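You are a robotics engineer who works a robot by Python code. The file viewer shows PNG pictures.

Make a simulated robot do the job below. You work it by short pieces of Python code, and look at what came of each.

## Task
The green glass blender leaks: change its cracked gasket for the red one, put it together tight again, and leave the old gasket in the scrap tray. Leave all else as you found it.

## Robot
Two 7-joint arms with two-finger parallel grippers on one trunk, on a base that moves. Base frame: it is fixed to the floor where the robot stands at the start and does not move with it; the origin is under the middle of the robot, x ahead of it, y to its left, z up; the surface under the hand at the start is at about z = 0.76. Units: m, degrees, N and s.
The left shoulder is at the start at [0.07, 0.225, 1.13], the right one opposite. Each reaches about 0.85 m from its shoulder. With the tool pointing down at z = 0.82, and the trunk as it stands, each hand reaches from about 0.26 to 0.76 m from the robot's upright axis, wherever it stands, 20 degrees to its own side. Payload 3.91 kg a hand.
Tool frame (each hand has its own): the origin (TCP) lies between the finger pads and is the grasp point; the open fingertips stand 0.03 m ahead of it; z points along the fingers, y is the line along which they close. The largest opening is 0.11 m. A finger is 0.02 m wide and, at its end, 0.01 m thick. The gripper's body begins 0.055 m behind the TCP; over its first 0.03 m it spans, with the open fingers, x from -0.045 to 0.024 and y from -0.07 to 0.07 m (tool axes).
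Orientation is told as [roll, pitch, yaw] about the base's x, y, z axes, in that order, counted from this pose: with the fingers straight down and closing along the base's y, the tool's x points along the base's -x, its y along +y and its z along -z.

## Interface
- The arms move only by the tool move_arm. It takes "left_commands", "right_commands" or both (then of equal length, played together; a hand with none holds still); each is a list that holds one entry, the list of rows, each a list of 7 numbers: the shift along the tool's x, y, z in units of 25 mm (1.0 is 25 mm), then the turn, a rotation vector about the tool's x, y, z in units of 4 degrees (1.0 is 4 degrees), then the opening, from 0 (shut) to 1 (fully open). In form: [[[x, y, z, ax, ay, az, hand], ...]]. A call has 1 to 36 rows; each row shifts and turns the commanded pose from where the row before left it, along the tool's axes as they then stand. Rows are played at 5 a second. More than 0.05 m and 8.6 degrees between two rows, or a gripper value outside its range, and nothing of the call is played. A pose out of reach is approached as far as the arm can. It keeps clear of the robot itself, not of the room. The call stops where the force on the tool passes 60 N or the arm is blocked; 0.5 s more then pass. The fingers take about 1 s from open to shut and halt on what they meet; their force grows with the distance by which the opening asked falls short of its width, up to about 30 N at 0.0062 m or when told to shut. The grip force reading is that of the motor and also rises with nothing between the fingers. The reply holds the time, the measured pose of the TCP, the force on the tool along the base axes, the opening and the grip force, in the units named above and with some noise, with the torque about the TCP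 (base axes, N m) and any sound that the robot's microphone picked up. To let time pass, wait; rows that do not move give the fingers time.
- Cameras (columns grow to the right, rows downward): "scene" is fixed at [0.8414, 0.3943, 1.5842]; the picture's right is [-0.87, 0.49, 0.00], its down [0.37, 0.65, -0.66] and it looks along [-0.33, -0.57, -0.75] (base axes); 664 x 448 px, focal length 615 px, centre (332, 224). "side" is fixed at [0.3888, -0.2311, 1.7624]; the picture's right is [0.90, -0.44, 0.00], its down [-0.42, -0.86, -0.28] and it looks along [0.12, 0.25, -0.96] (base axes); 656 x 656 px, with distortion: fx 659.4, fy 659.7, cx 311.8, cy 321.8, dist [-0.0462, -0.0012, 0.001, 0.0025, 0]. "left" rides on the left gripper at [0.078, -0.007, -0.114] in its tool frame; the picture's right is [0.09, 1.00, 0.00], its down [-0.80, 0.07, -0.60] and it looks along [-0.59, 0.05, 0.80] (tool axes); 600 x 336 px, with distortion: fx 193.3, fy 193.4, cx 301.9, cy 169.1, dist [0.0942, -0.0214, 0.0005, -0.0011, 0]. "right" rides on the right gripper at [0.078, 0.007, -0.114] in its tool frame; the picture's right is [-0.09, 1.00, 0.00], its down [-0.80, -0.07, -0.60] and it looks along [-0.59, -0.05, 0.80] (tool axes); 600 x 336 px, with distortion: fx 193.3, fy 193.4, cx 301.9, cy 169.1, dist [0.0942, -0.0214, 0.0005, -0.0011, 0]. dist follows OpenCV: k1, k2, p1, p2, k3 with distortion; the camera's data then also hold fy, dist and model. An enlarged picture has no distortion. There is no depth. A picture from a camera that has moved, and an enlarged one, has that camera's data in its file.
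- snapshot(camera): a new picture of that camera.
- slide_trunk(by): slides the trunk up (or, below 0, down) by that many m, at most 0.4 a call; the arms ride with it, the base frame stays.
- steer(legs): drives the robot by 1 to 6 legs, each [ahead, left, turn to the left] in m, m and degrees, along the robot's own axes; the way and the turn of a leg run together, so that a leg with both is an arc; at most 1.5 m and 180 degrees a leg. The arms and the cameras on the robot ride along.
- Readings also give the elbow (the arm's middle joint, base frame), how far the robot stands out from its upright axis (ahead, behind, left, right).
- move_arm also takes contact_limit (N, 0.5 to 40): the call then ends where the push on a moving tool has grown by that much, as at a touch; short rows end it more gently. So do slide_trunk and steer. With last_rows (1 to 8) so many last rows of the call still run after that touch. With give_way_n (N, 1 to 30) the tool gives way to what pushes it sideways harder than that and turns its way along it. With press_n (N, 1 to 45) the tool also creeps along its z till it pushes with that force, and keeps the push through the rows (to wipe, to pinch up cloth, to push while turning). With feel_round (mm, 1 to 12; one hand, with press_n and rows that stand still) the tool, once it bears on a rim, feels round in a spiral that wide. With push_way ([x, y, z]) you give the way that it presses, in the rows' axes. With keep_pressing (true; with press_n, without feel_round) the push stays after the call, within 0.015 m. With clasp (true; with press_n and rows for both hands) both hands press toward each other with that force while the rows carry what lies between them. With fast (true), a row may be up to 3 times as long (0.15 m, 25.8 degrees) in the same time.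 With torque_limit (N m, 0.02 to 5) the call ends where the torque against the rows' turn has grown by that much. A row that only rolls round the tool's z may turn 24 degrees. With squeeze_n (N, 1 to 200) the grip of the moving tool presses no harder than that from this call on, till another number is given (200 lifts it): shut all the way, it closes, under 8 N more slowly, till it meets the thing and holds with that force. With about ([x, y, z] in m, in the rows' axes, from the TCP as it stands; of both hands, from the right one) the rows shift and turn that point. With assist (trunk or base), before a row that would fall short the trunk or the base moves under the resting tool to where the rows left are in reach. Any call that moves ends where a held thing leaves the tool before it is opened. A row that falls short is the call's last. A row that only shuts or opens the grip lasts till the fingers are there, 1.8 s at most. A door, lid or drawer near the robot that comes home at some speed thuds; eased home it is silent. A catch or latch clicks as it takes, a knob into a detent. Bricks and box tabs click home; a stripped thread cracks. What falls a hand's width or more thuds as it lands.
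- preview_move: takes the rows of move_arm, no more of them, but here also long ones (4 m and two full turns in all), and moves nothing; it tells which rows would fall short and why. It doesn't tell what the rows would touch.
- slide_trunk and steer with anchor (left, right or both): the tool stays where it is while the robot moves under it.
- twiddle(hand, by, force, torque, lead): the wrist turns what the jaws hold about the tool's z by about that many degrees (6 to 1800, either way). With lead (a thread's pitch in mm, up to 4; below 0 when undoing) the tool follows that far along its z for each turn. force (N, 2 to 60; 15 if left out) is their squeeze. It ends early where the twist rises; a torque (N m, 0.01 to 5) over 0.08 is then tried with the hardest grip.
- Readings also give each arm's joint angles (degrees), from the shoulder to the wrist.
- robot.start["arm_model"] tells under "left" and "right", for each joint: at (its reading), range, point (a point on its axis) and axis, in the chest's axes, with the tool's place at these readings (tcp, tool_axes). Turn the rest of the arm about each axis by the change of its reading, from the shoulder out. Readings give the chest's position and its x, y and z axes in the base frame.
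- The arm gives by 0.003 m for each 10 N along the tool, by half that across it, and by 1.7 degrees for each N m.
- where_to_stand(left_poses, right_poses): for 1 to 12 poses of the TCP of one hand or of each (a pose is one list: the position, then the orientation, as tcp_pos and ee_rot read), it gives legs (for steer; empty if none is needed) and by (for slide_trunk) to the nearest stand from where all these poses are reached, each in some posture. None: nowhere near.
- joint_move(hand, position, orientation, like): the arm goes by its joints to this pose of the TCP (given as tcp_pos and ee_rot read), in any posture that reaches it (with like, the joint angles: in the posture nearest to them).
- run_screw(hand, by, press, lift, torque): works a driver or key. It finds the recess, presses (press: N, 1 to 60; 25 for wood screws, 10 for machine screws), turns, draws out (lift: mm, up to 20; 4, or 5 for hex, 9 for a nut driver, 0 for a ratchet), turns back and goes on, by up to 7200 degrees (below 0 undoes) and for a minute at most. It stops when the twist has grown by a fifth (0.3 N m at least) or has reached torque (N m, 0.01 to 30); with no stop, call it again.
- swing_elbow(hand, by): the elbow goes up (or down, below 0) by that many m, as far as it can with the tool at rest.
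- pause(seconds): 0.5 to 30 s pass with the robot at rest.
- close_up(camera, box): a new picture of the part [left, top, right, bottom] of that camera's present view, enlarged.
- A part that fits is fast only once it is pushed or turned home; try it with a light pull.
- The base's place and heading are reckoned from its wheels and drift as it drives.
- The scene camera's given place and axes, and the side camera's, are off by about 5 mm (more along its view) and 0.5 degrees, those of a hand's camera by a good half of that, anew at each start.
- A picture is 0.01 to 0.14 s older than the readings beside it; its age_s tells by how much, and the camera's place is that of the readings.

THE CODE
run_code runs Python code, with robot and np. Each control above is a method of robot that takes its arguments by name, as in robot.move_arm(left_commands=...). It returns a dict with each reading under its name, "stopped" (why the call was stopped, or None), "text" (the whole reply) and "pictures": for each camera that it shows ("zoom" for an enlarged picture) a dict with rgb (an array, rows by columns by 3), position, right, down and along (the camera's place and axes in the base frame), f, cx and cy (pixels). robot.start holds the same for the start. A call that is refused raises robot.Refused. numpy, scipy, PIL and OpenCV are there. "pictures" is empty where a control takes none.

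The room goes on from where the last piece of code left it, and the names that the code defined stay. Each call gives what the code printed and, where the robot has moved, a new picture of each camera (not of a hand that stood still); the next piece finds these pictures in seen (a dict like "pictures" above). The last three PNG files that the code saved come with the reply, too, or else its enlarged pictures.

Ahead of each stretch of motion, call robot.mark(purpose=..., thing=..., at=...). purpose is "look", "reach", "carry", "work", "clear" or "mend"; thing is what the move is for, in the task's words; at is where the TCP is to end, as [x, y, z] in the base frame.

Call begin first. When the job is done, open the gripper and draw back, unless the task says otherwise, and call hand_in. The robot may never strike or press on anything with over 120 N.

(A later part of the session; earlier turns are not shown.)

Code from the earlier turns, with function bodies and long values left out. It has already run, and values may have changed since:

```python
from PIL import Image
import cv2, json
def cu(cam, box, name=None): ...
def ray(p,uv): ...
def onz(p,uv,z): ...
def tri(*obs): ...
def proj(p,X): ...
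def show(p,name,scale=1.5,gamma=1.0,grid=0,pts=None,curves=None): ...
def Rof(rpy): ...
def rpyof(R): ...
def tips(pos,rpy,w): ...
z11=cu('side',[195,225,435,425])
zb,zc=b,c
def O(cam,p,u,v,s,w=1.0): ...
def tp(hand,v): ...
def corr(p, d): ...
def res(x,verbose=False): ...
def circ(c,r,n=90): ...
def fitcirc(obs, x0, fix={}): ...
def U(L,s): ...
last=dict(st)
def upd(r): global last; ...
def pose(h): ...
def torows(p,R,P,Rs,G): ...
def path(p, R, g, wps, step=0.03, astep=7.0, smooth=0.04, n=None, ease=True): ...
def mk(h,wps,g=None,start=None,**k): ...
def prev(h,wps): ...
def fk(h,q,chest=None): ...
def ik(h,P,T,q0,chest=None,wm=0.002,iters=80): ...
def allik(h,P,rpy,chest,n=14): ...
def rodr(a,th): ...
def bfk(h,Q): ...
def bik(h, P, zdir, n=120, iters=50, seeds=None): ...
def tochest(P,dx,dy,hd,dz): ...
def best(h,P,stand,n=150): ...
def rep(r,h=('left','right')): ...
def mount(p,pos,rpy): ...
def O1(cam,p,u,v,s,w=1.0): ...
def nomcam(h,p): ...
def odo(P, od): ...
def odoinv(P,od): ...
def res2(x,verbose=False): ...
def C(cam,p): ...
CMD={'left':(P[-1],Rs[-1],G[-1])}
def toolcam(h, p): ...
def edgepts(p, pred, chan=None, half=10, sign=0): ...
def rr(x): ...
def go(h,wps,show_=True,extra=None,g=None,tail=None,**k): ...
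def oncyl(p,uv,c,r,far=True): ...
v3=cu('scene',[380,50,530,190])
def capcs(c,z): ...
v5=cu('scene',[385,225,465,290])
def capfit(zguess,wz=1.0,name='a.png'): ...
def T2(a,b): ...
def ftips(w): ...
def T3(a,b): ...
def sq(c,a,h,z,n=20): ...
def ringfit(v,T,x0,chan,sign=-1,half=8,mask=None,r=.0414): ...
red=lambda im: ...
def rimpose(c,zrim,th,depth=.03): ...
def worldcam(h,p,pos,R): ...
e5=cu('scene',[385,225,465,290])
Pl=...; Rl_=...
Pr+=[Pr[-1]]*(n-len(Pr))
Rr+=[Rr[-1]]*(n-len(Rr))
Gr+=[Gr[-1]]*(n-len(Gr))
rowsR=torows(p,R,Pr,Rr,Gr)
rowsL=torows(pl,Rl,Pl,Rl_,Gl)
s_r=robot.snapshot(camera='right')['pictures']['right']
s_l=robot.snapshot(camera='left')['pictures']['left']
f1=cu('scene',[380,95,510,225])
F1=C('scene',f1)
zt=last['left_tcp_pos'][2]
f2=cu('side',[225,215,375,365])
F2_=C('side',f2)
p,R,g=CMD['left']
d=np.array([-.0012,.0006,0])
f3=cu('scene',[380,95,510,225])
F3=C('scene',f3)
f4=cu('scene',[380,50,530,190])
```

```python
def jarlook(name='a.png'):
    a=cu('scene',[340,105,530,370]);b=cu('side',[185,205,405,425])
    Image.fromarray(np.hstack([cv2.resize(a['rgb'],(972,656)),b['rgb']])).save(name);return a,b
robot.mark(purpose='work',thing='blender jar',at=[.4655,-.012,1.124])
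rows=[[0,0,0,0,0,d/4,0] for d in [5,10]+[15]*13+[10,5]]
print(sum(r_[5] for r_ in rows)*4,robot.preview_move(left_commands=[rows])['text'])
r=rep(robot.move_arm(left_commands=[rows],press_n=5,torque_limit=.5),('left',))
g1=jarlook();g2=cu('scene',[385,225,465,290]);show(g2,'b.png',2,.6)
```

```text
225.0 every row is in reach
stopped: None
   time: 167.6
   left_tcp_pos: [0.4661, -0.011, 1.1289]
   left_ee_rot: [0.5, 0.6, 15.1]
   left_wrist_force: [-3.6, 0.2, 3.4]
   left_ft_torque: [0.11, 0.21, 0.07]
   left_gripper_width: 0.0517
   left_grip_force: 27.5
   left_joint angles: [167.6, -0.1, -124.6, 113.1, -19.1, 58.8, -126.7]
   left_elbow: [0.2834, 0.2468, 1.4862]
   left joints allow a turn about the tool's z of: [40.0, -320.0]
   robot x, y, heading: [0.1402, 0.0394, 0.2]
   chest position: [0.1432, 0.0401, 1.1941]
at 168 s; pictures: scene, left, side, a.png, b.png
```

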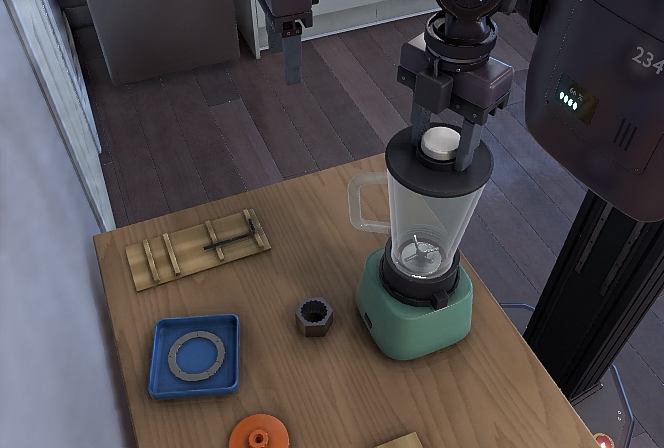

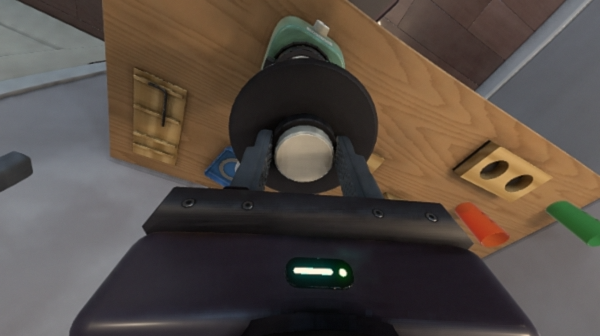

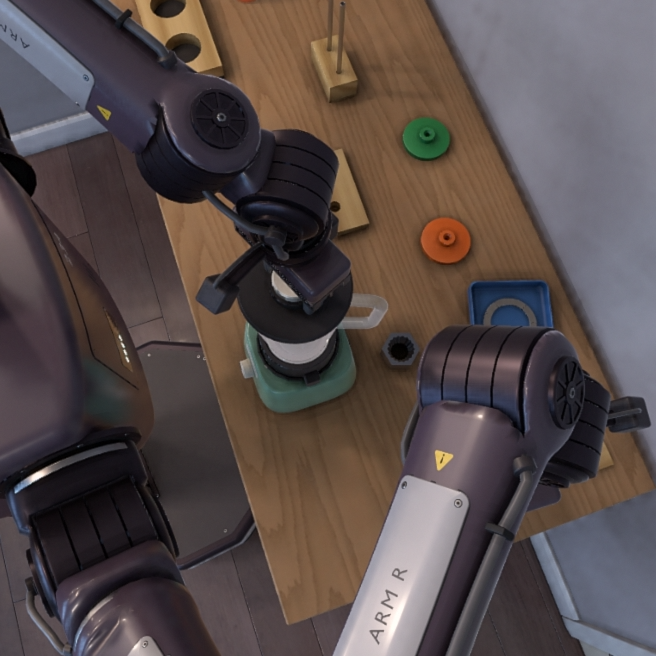

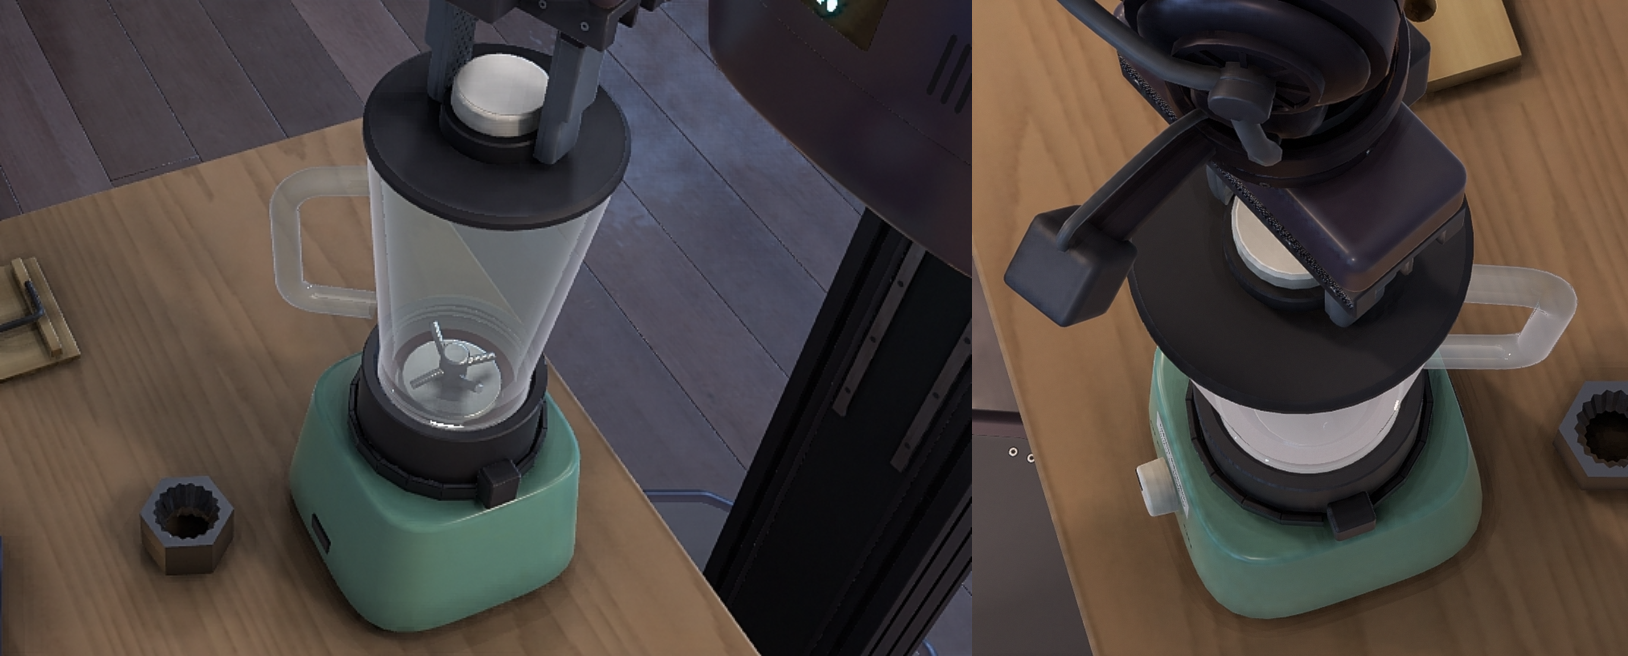

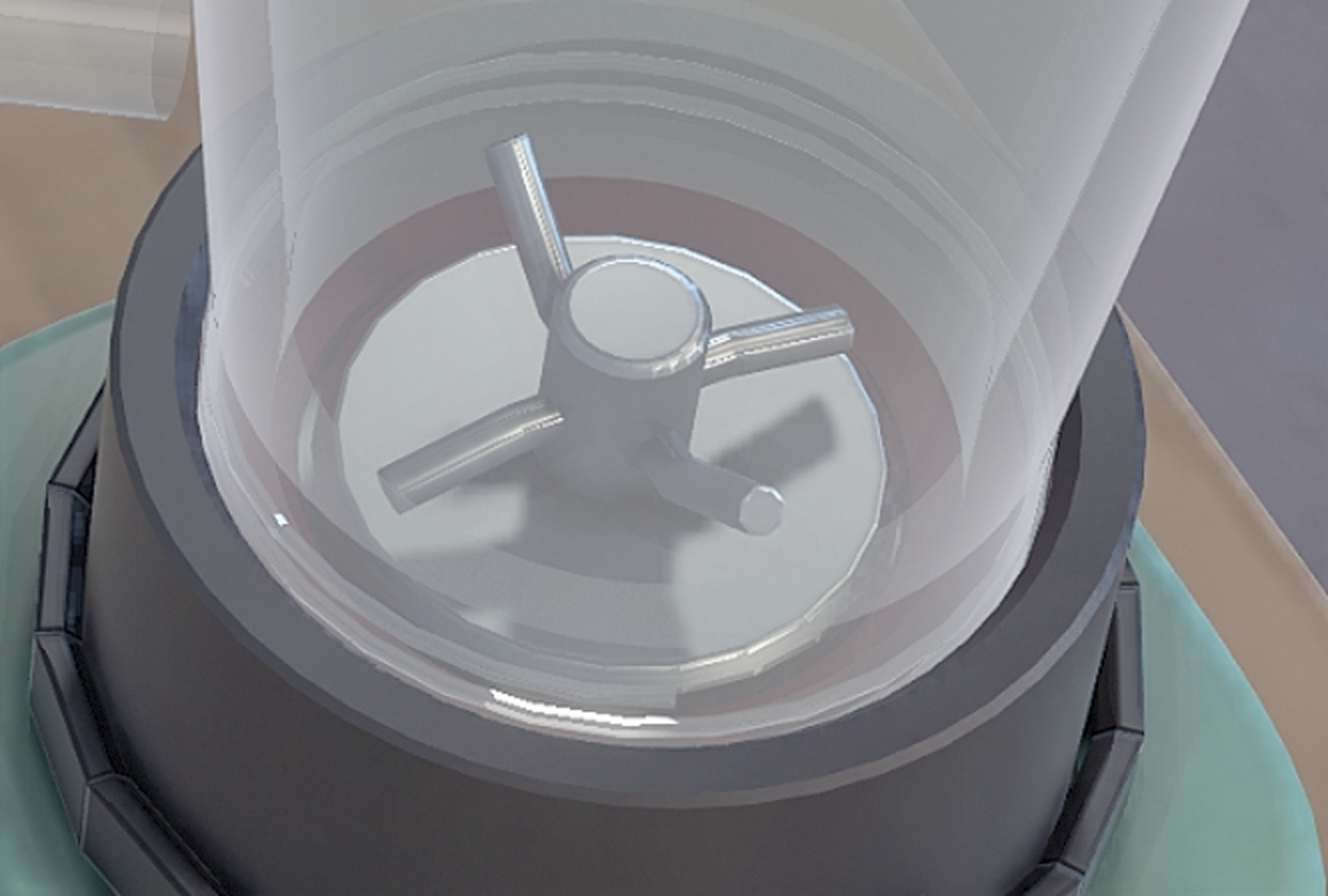

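```python
from scipy.ndimage import gaussian_filter1d
def vedge(p,x0,x1,y0,y1,sign,ch=None):
    im=p['rgb'].astype(float);g=(im.mean(2) if ch is None else im[...,ch])[:,x0:x1].mean(1)
    d=np.gradient(gaussian_filter1d(g,.8))*sign;k=y0+np.argmax(d[y0:y1])
    return k+.5*(d[k-1]-d[k+1])/(d[k-1]-2*d[k]+d[k+1])
def jarz(p):
    # far inner lower edge of the glass against the collar's near inner edge, in the same enlarged view
    a=vedge(p,290,304,74,108,-1,ch=1);b=vedge(p,332,348,366,378,-1);return round(a,2),round(b,2),round(b-a,2)
for n,p_ in[('tight at start',zc),('free',v5),('set back',e5),('after 225',g2)]: print(n,jarz(p_))
def handle(pside,uv): 
    X=onz(pside,uv,1.05);return np.degrees(np.arctan2(X[1]+.012,X[0]-.4656))
print('handle at start',handle(C('side',z11),U([(78,510)],1.5)[0]),' now',handle(C('side',g1[1]),(1553-972,298)))
```

```text
tight at start (np.float64(101.83), np.float64(371.92), np.float64(270.08))
free (np.float64(80.08), np.float64(372.89), np.float64(292.81))
set back (np.float64(78.84), np.float64(371.9), np.float64(293.06))
after 225 (np.float64(87.86), np.float64(373.12), np.float64(285.26))
handle at start 174.88238383859672  now -29.095013079251448
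at 168 s; pictures: none, as the robot has not moved
```

```python
def roll(deg,step=15):
    s=np.sign(deg);n=int(np.ceil((abs(deg)-20)/step));mid=(abs(deg)-20)/n
    return [[0,0,0,0,0,float(s*d/4),0] for d in [6]+[mid]*n+[9,5]]
robot.mark(purpose='mend',thing='blender jar',at=[.4655,-.012,1.131])
r=rep(robot.move_arm(left_commands=[roll(-150)],press_n=3,torque_limit=.5),('left',))
g3=cu('scene',[385,225,465,290]);print(jarz(g3));g4=jarlook()
```

```text
stopped: None
   time: 170.3
   left_tcp_pos: [0.4677, -0.0124, 1.1301]
   left_ee_rot: [0.4, -0.2, 164.7]
   left_wrist_force: [-1.4, -1.9, 4.7]
   left_ft_torque: [-0.18, 0.14, -0.08]
   left_gripper_width: 0.0517
   left_grip_force: 27.4
   left_joint angles: [146.5, 7.1, -103.4, 109.7, -60.8, 50.3, 4.1]
   left_elbow: [0.3774, 0.2885, 1.4428]
   left joints allow a turn about the tool's z of: [190.0, -170.0]
   robot x, y, heading: [0.1402, 0.0394, 0.2]
   chest position: [0.1443, 0.0398, 1.1933]
(np.float64(82.19), np.float64(372.34), np.float64(290.14))
at 170 s; pictures: scene, left, side, a.png
```

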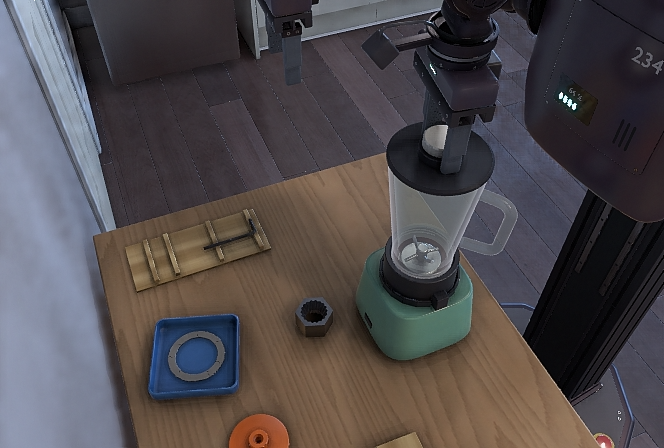

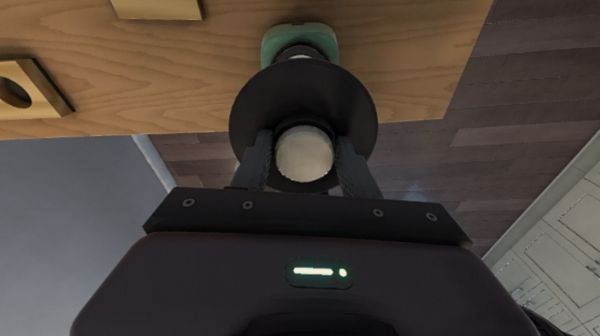

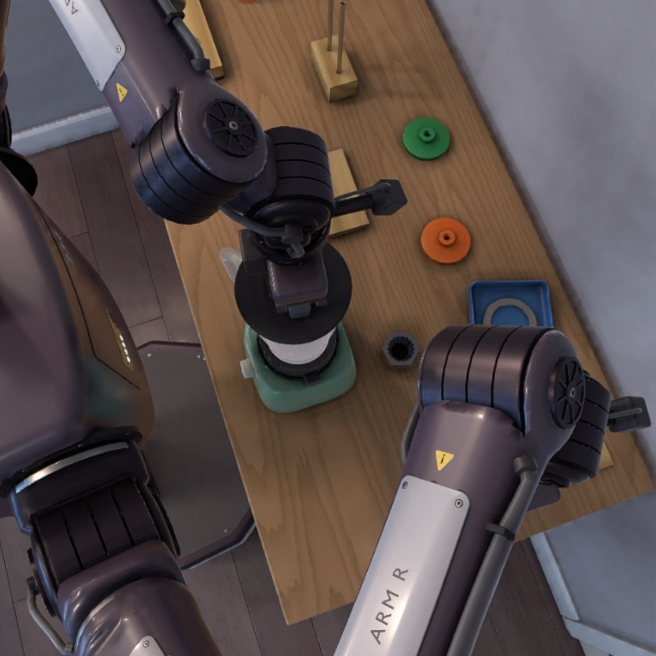

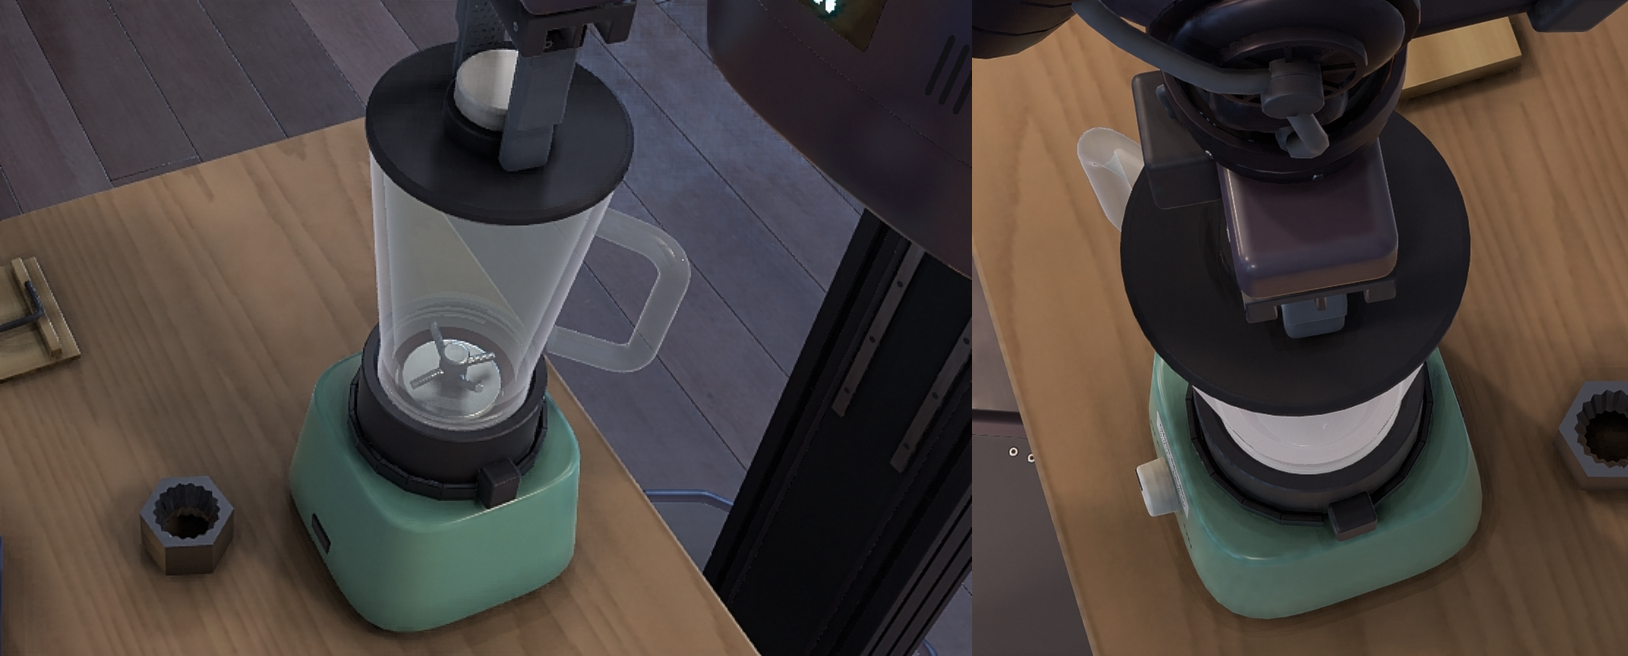

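```python
def regrip(deg,lift=.0012,shift=(0,0)):
    rows=[[shift[0]/.025,shift[1]/.025,-lift/.025,0,0,0,0],[0,0,0,0,0,0,.6]]
    rows+=[r_[:6]+[.6] for r_ in roll(deg,23)]+[[0,0,0,0,0,0,.6],[0]*7]
    return rows
r=rep(robot.move_arm(left_commands=[roll(-153)],press_n=3,torque_limit=.5),('left',))
print(jarz(cu('scene',[385,225,465,290])))
if not r['stopped']:
    r=rep(robot.move_arm(left_commands=[regrip(186)]),('left',))
    xc3=capfit(.0075,name='b.png');g5=jarlook()
```

```text
stopped: None
   time: 173.2
   left_tcp_pos: [0.466, -0.0117, 1.132]
   left_ee_rot: [-0.1, 0.1, -42.1]
   left_wrist_force: [-3.2, -0.4, 4.4]
   left_ft_torque: [0.11, -0.11, -0.16]
   left_gripper_width: 0.0517
   left_grip_force: 27.8
   left_joint angles: [130.1, 7.0, -88.0, 105.4, -84.8, 40.2, 148.7]
   left_elbow: [0.4338, 0.2847, 1.3894]
   left joints allow a turn about the tool's z of: [350.0, -20.0]
   robot x, y, heading: [0.1402, 0.0394, 0.2]
   chest position: [0.1436, 0.0394, 1.1923]
(np.float64(76.87), np.float64(371.43), np.float64(294.55))
stopped: None
   time: 177.9
   left_tcp_pos: [0.4669, -0.0129, 1.1329]
   left_ee_rot: [0.1, -0.3, 132.2]
   left_wrist_force: [-1.4, -1.6, 0.3]
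   left_mean force: [-0.73, -0.67, -0.09]
   left_ft_torque: [-0.01, 0.01, -0.08]
   left_gripper_width: 0.0522
   left_grip_force: 30.0
   left_joint angles: [156.1, 5.0, -112.4, 111.4, -44.8, 55.1, -21.7]
   left_elbow: [0.3362, 0.2747, 1.4668]
   left joints allow a turn about the tool's z of: [160.0, -210.0]
   robot x, y, heading: [0.1402, 0.0394, 0.2]
   chest position: [0.1447, 0.0393, 1.1927]
cap in tool [-0.6  0.2  7.5 22.6] mad 0.2
at 178 s; pictures: scene, left, side, b.png, a.png
```

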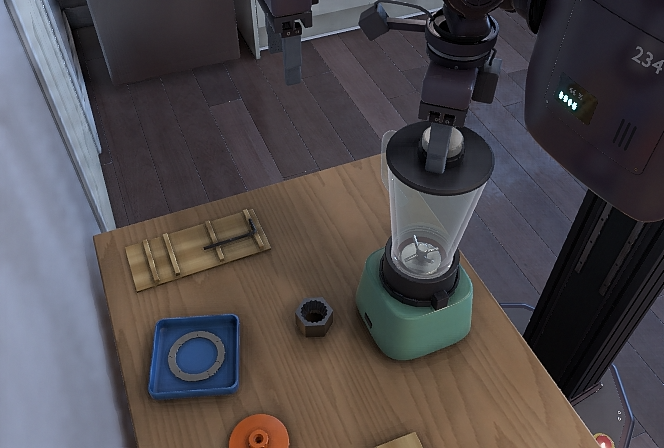

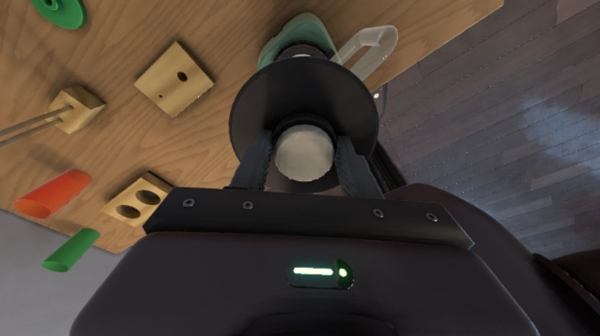

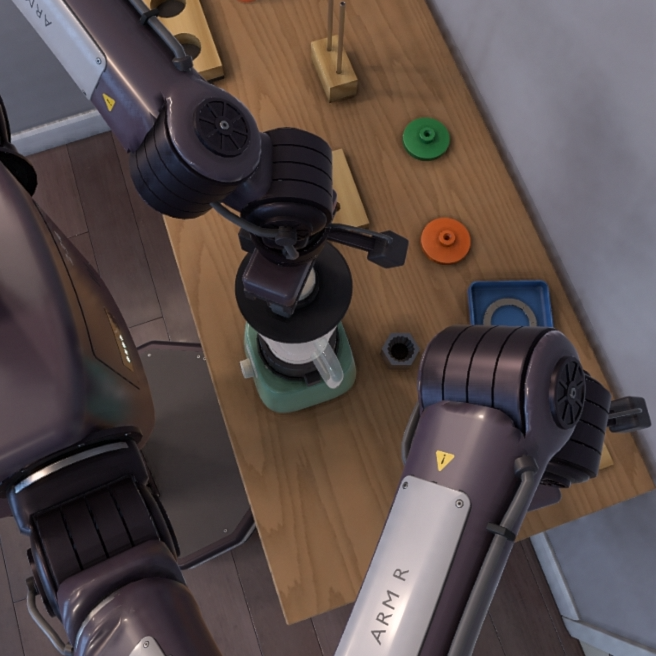

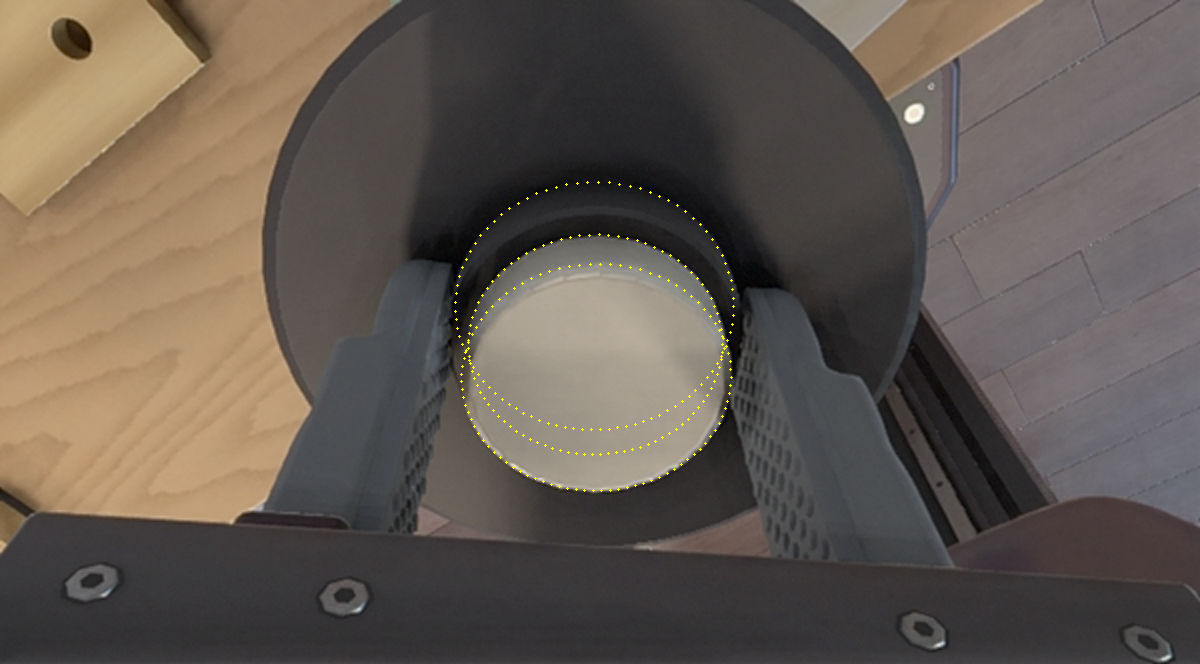

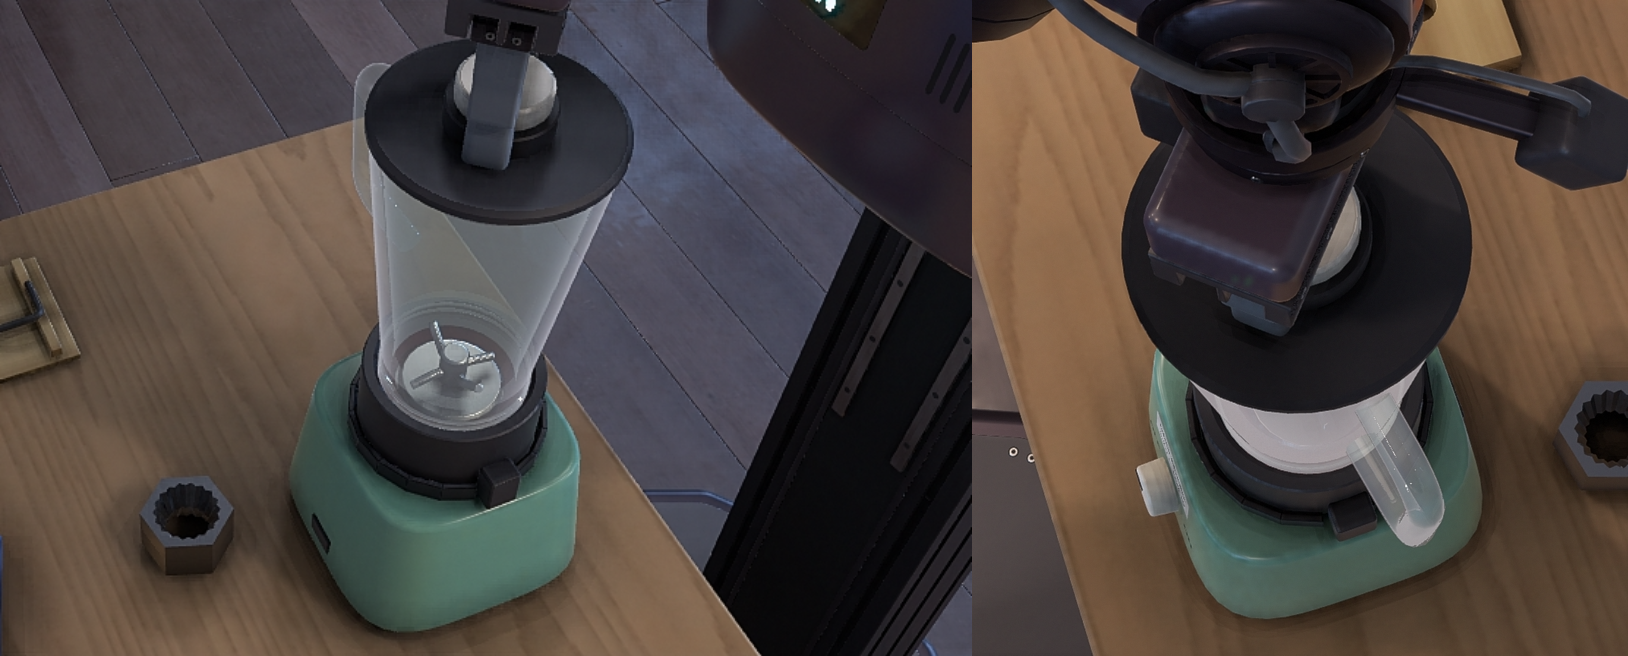

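```python
print('handle',handle(C('side',g5[1]),(1415-972,505)),jarz(cu('scene',[385,225,465,290])))
r=rep(robot.move_arm(left_commands=[roll(-186)],press_n=3,torque_limit=.5),('left',))
print(jarz(cu('scene',[385,225,465,290])));g6=jarlook()
```

```text
handle -88.92701861669003 (np.float64(78.88), np.float64(372.24), np.float64(293.36))
stopped: None
   time: 181.3
   left_tcp_pos: [0.4663, -0.0106, 1.1309]
   left_ee_rot: [-0.4, 0.1, -42.0]
   left_wrist_force: [-2.1, -0.4, 2.8]
   left_ft_torque: [-0.06, 0.01, -0.13]
   left_gripper_width: 0.0518
   left_grip_force: 28.0
   left_joint angles: [130.4, 7.3, -88.4, 106.0, -83.8, 40.3, 149.4]
   left_elbow: [0.4372, 0.2866, 1.3889]
   left joints allow a turn about the tool's z of: [350.0, -20.0]
   robot x, y, heading: [0.1402, 0.0394, 0.2]
   chest position: [0.1444, 0.0395, 1.1928]
(np.float64(78.09), np.float64(372.37), np.float64(294.28))
at 181 s; pictures: scene, left, side, a.png
```

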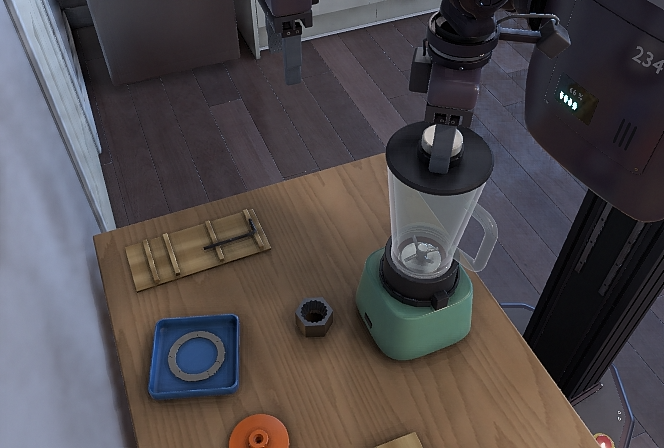

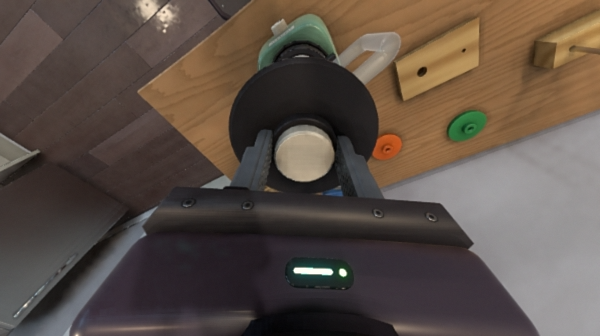

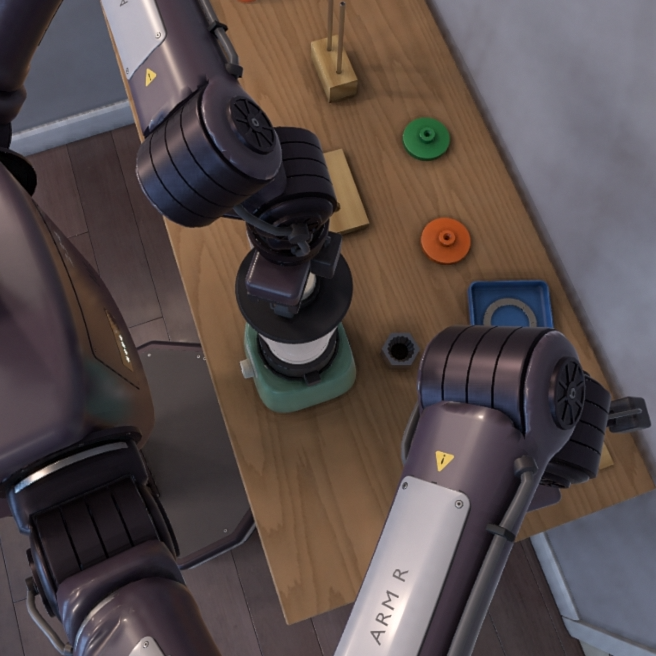

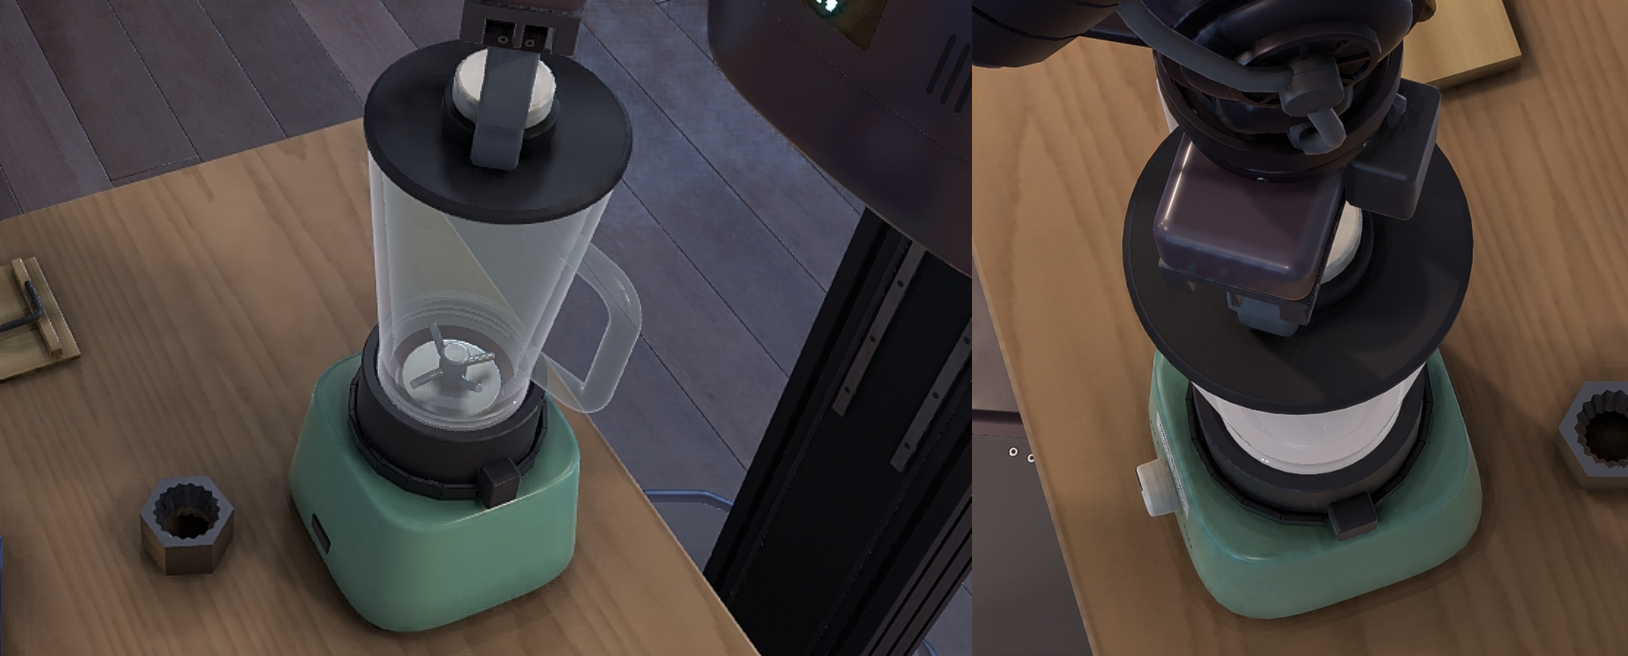

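```python
robot.mark(purpose='work',thing='blender jar',at=[.4655,-.012,1.124])
rows=roll(330);print(len(rows),robot.preview_move(left_commands=[rows])['text'])
r=rep(robot.move_arm(left_commands=[rows],press_n=5,torque_limit=.6),('left',))
print(jarz(cu('scene',[385,225,465,290])));g7=jarlook()
```

```text
24 every row is in reach
stopped: None
   time: 186.5
   left_tcp_pos: [0.4655, -0.0117, 1.1268]
   left_ee_rot: [-0.1, 0.3, -11.6]
   left_wrist_force: [-3.6, 0.1, 4.7]
   left_ft_torque: [-0.06, -0.09, 0.13]
   left_gripper_width: 0.0518
   left_grip_force: 28.8
   left_joint angles: [162.1, 2.9, -118.8, 112.9, -31.6, 56.6, -159.3]
   left_elbow: [0.3109, 0.2667, 1.4776]
   left joints allow a turn about the tool's z of: [20.0, -350.0]
   robot x, y, heading: [0.1402, 0.0394, 0.2]
   chest position: [0.1433, 0.0398, 1.1953]
(np.float64(90.35), np.float64(372.64), np.float64(282.3))
at 187 s; pictures: scene, left, side, a.png
```

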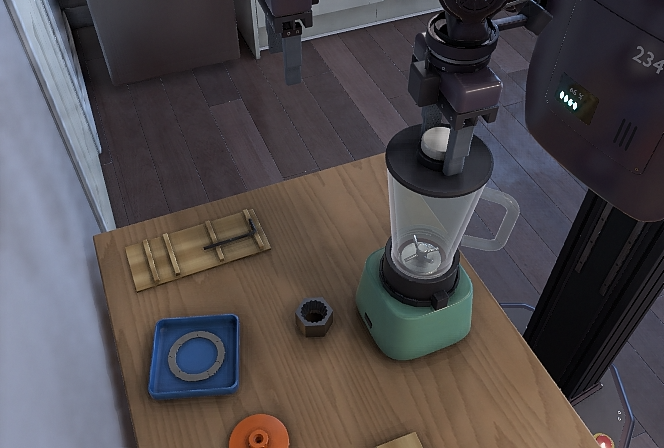

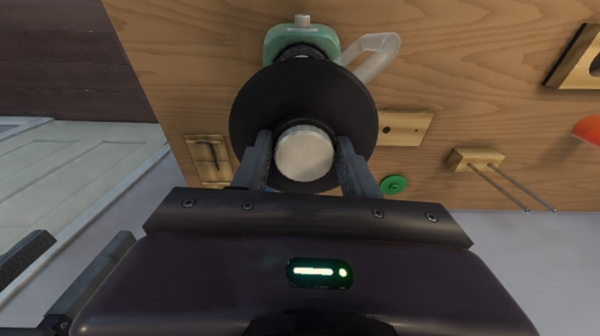

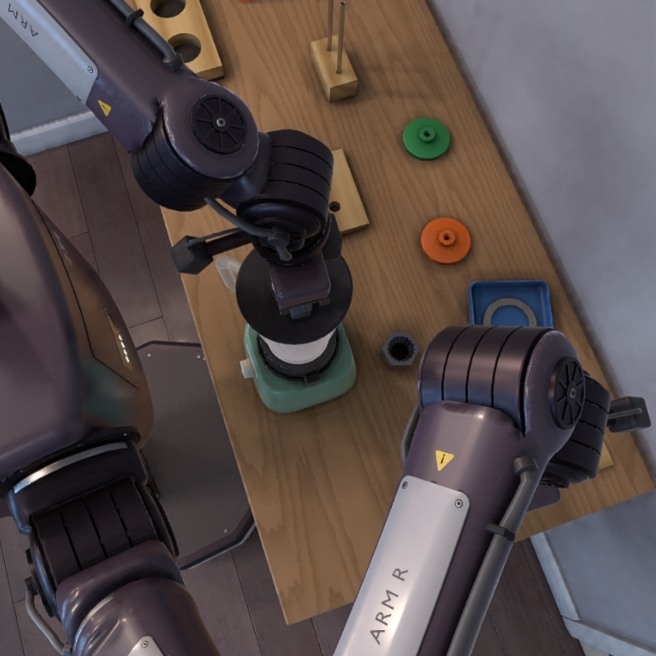

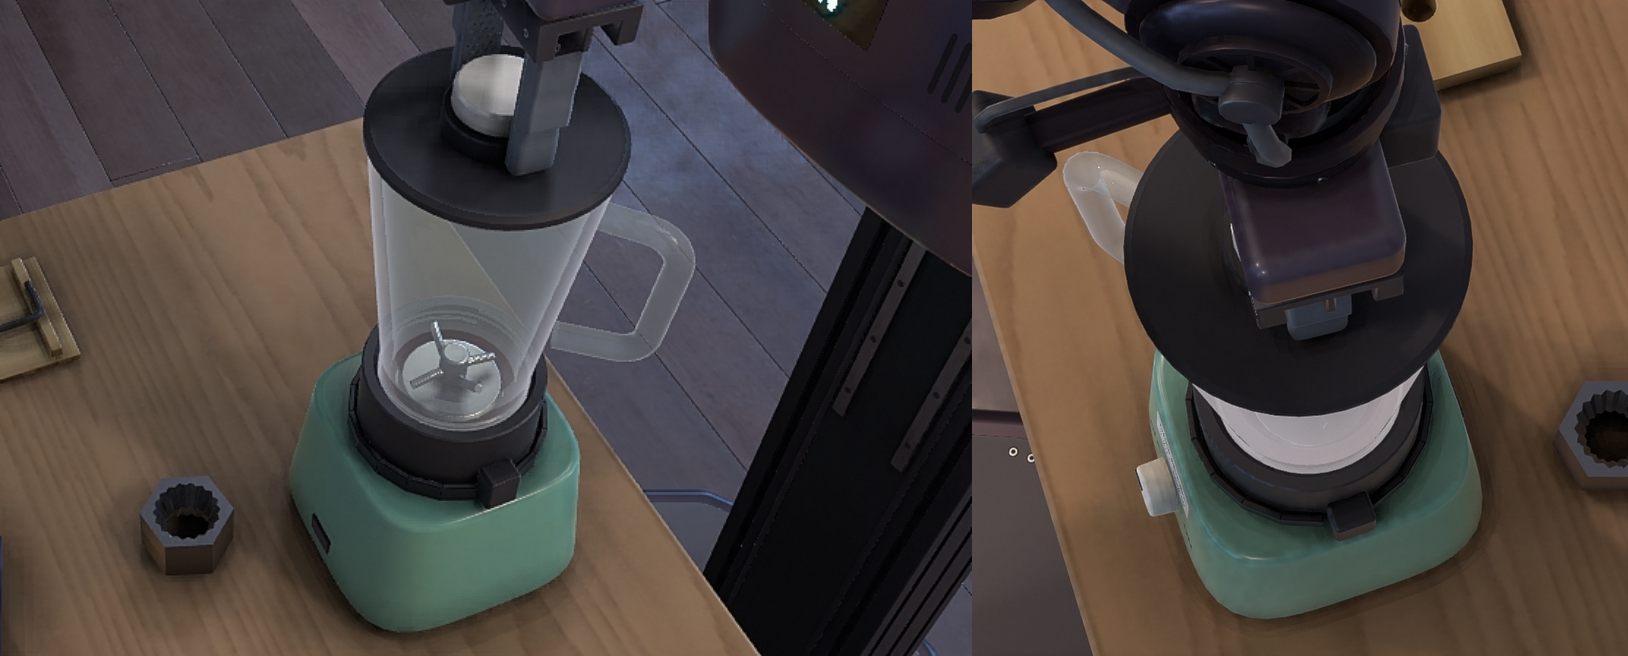

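```python
rows=regrip(-340,lift=.0014);print(len(rows),robot.preview_move(left_commands=[rows])['text'])
r=rep(robot.move_arm(left_commands=[rows]),('left',))
if not r['stopped'] and .05<last['left_gripper_width']<.055:
    r=rep(robot.move_arm(left_commands=[roll(280)],press_n=5,torque_limit=.4),('left',))
    print(jarz(cu('scene',[385,225,465,290])));g8=jarlook()
```

```text
21 every row is in reach
stopped: None
   time: 192.3
   left_tcp_pos: [0.4659, -0.0116, 1.1282]
   left_ee_rot: [0.1, 0.5, -32.0]
   left_wrist_force: [-1.8, -0.7, 1.7]
   left_mean force: [-1.3, -0.51, 0.68]
   left_ft_torque: [-0.04, 0.02, 0.0]
   left_gripper_width: 0.0526
   left_grip_force: 29.7
   left_joint angles: [139.5, 7.0, -97.3, 107.9, -71.4, 46.4, 163.2]
   left_elbow: [0.4065, 0.2829, 1.4191]
   left joints allow a turn about the tool's z of: [360.0, -10.0]
   robot x, y, heading: [0.1402, 0.0394, 0.2]
   chest position: [0.1438, 0.0395, 1.1952]
stopped: None
   time: 197.0
   left_tcp_pos: [0.4667, -0.0105, 1.1236]
   left_ee_rot: [0.3, 0.2, 48.5]
   left_wrist_force: [-2.6, 0.7, 4.5]
   left_ft_torque: [-0.02, -0.02, 0.3]
   left_gripper_width: 0.0517
   left_grip_force: 26.5
   left_joint angles: [167.6, -0.4, -125.0, 113.9, -18.3, 57.5, -92.9]
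   left_elbow: [0.2844, 0.2488, 1.4819]
   left joints allow a turn about the tool's z of: [80.0, -290.0]
   robot x, y, heading: [0.1402, 0.0394, 0.2]
   chest position: [0.1433, 0.0401, 1.1952]
(np.float64(102.6), np.float64(372.83), np.float64(270.23))
at 197 s; pictures: scene, left, side, a.png
```

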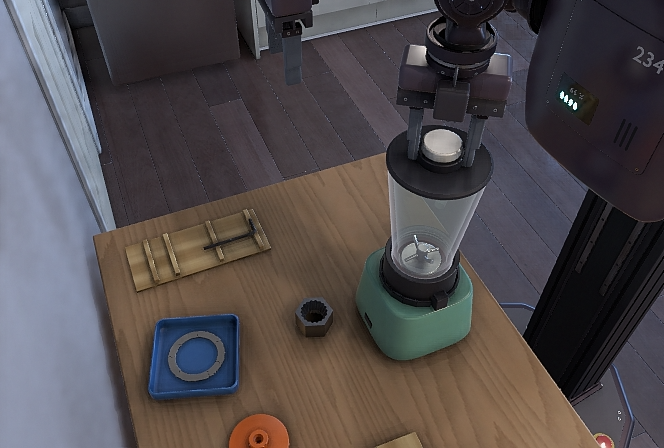

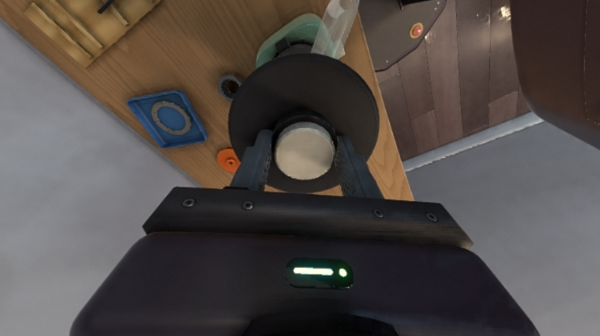

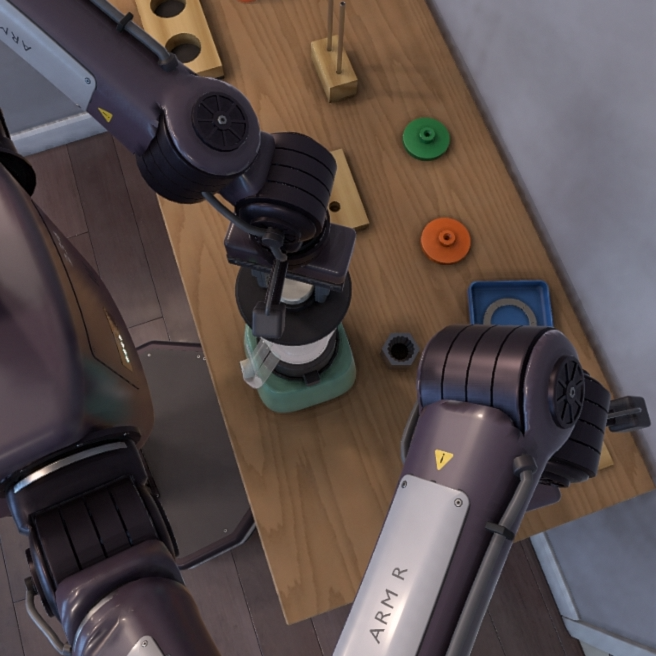

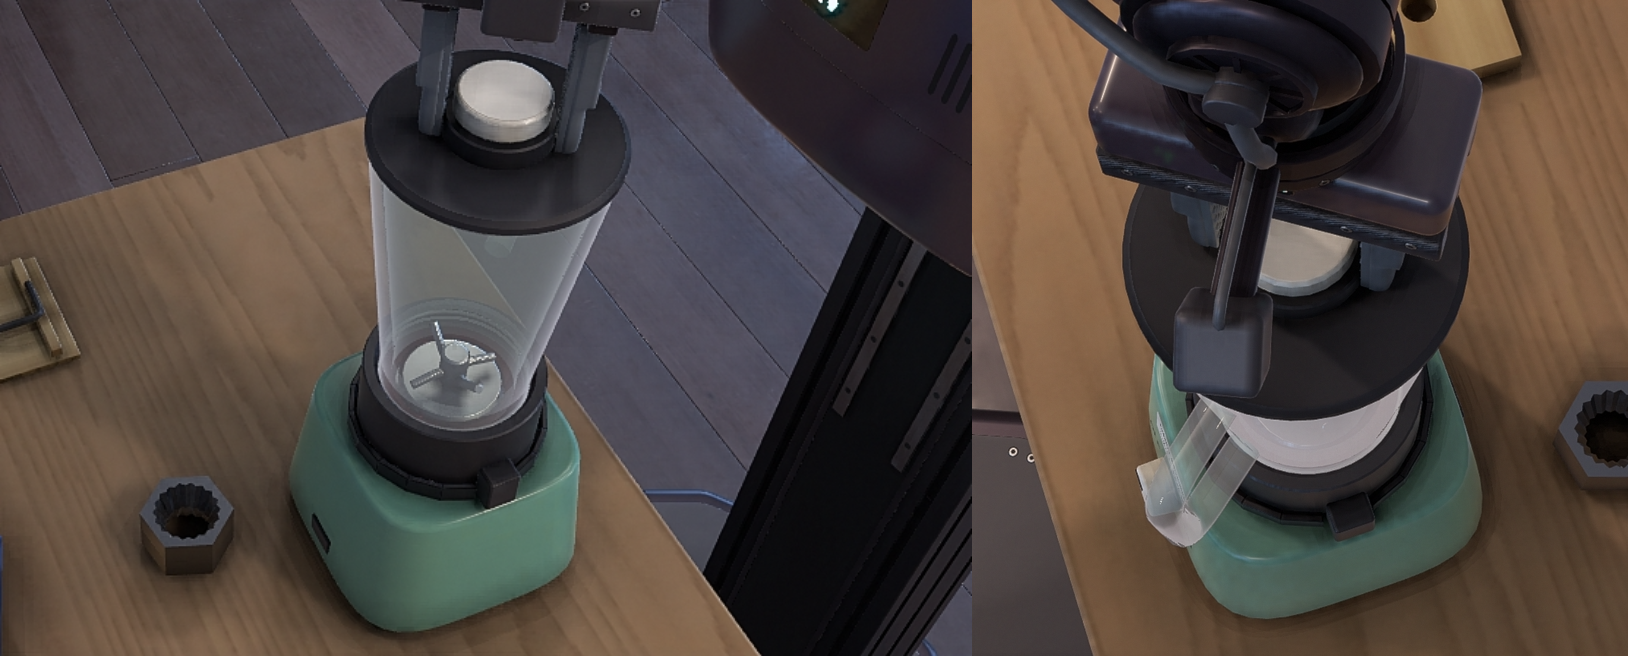

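```python
print('handle',handle(C('side',g8[1]),(1175-972,515)))
r=rep(robot.move_arm(left_commands=[[[0,0,0,0,0,.5,0]]*20],torque_limit=.55),('left',))
print(jarz(cu('scene',[385,225,465,290])));g9=jarlook()
```

```text
handle -142.689914993862
stopped: stopped in row 12 (left hand): the torque grew by the amount asked; the commanded pose is now the measured one
   time: 201.9
   left_tcp_pos: [0.4675, -0.0105, 1.1226]
   left_ee_rot: [0.2, 0.4, 27.5]
   left_wrist_force: [-2.2, -2.0, 1.4]
   left_ft_torque: [-0.03, -0.05, 0.06]
   left_gripper_width: 0.0517
   left_grip_force: 26.1
   left_joint angles: [159.6, 3.6, -117.2, 112.9, -35.6, 55.3, -122.1]
   left_elbow: [0.3229, 0.2694, 1.4769]
   left joints allow a turn about the tool's z of: [60.0, -310.0]
   robot x, y, heading: [0.1402, 0.0394, 0.2]
   chest position: [0.1437, 0.0396, 1.1958]
   stopped in row 12 (left hand): the torque grew by the amount asked; the commanded pose is now the measured one
(np.float64(102.65), np.float64(372.9), np.float64(270.25))
at 202 s; pictures: scene, left, side, a.png
```

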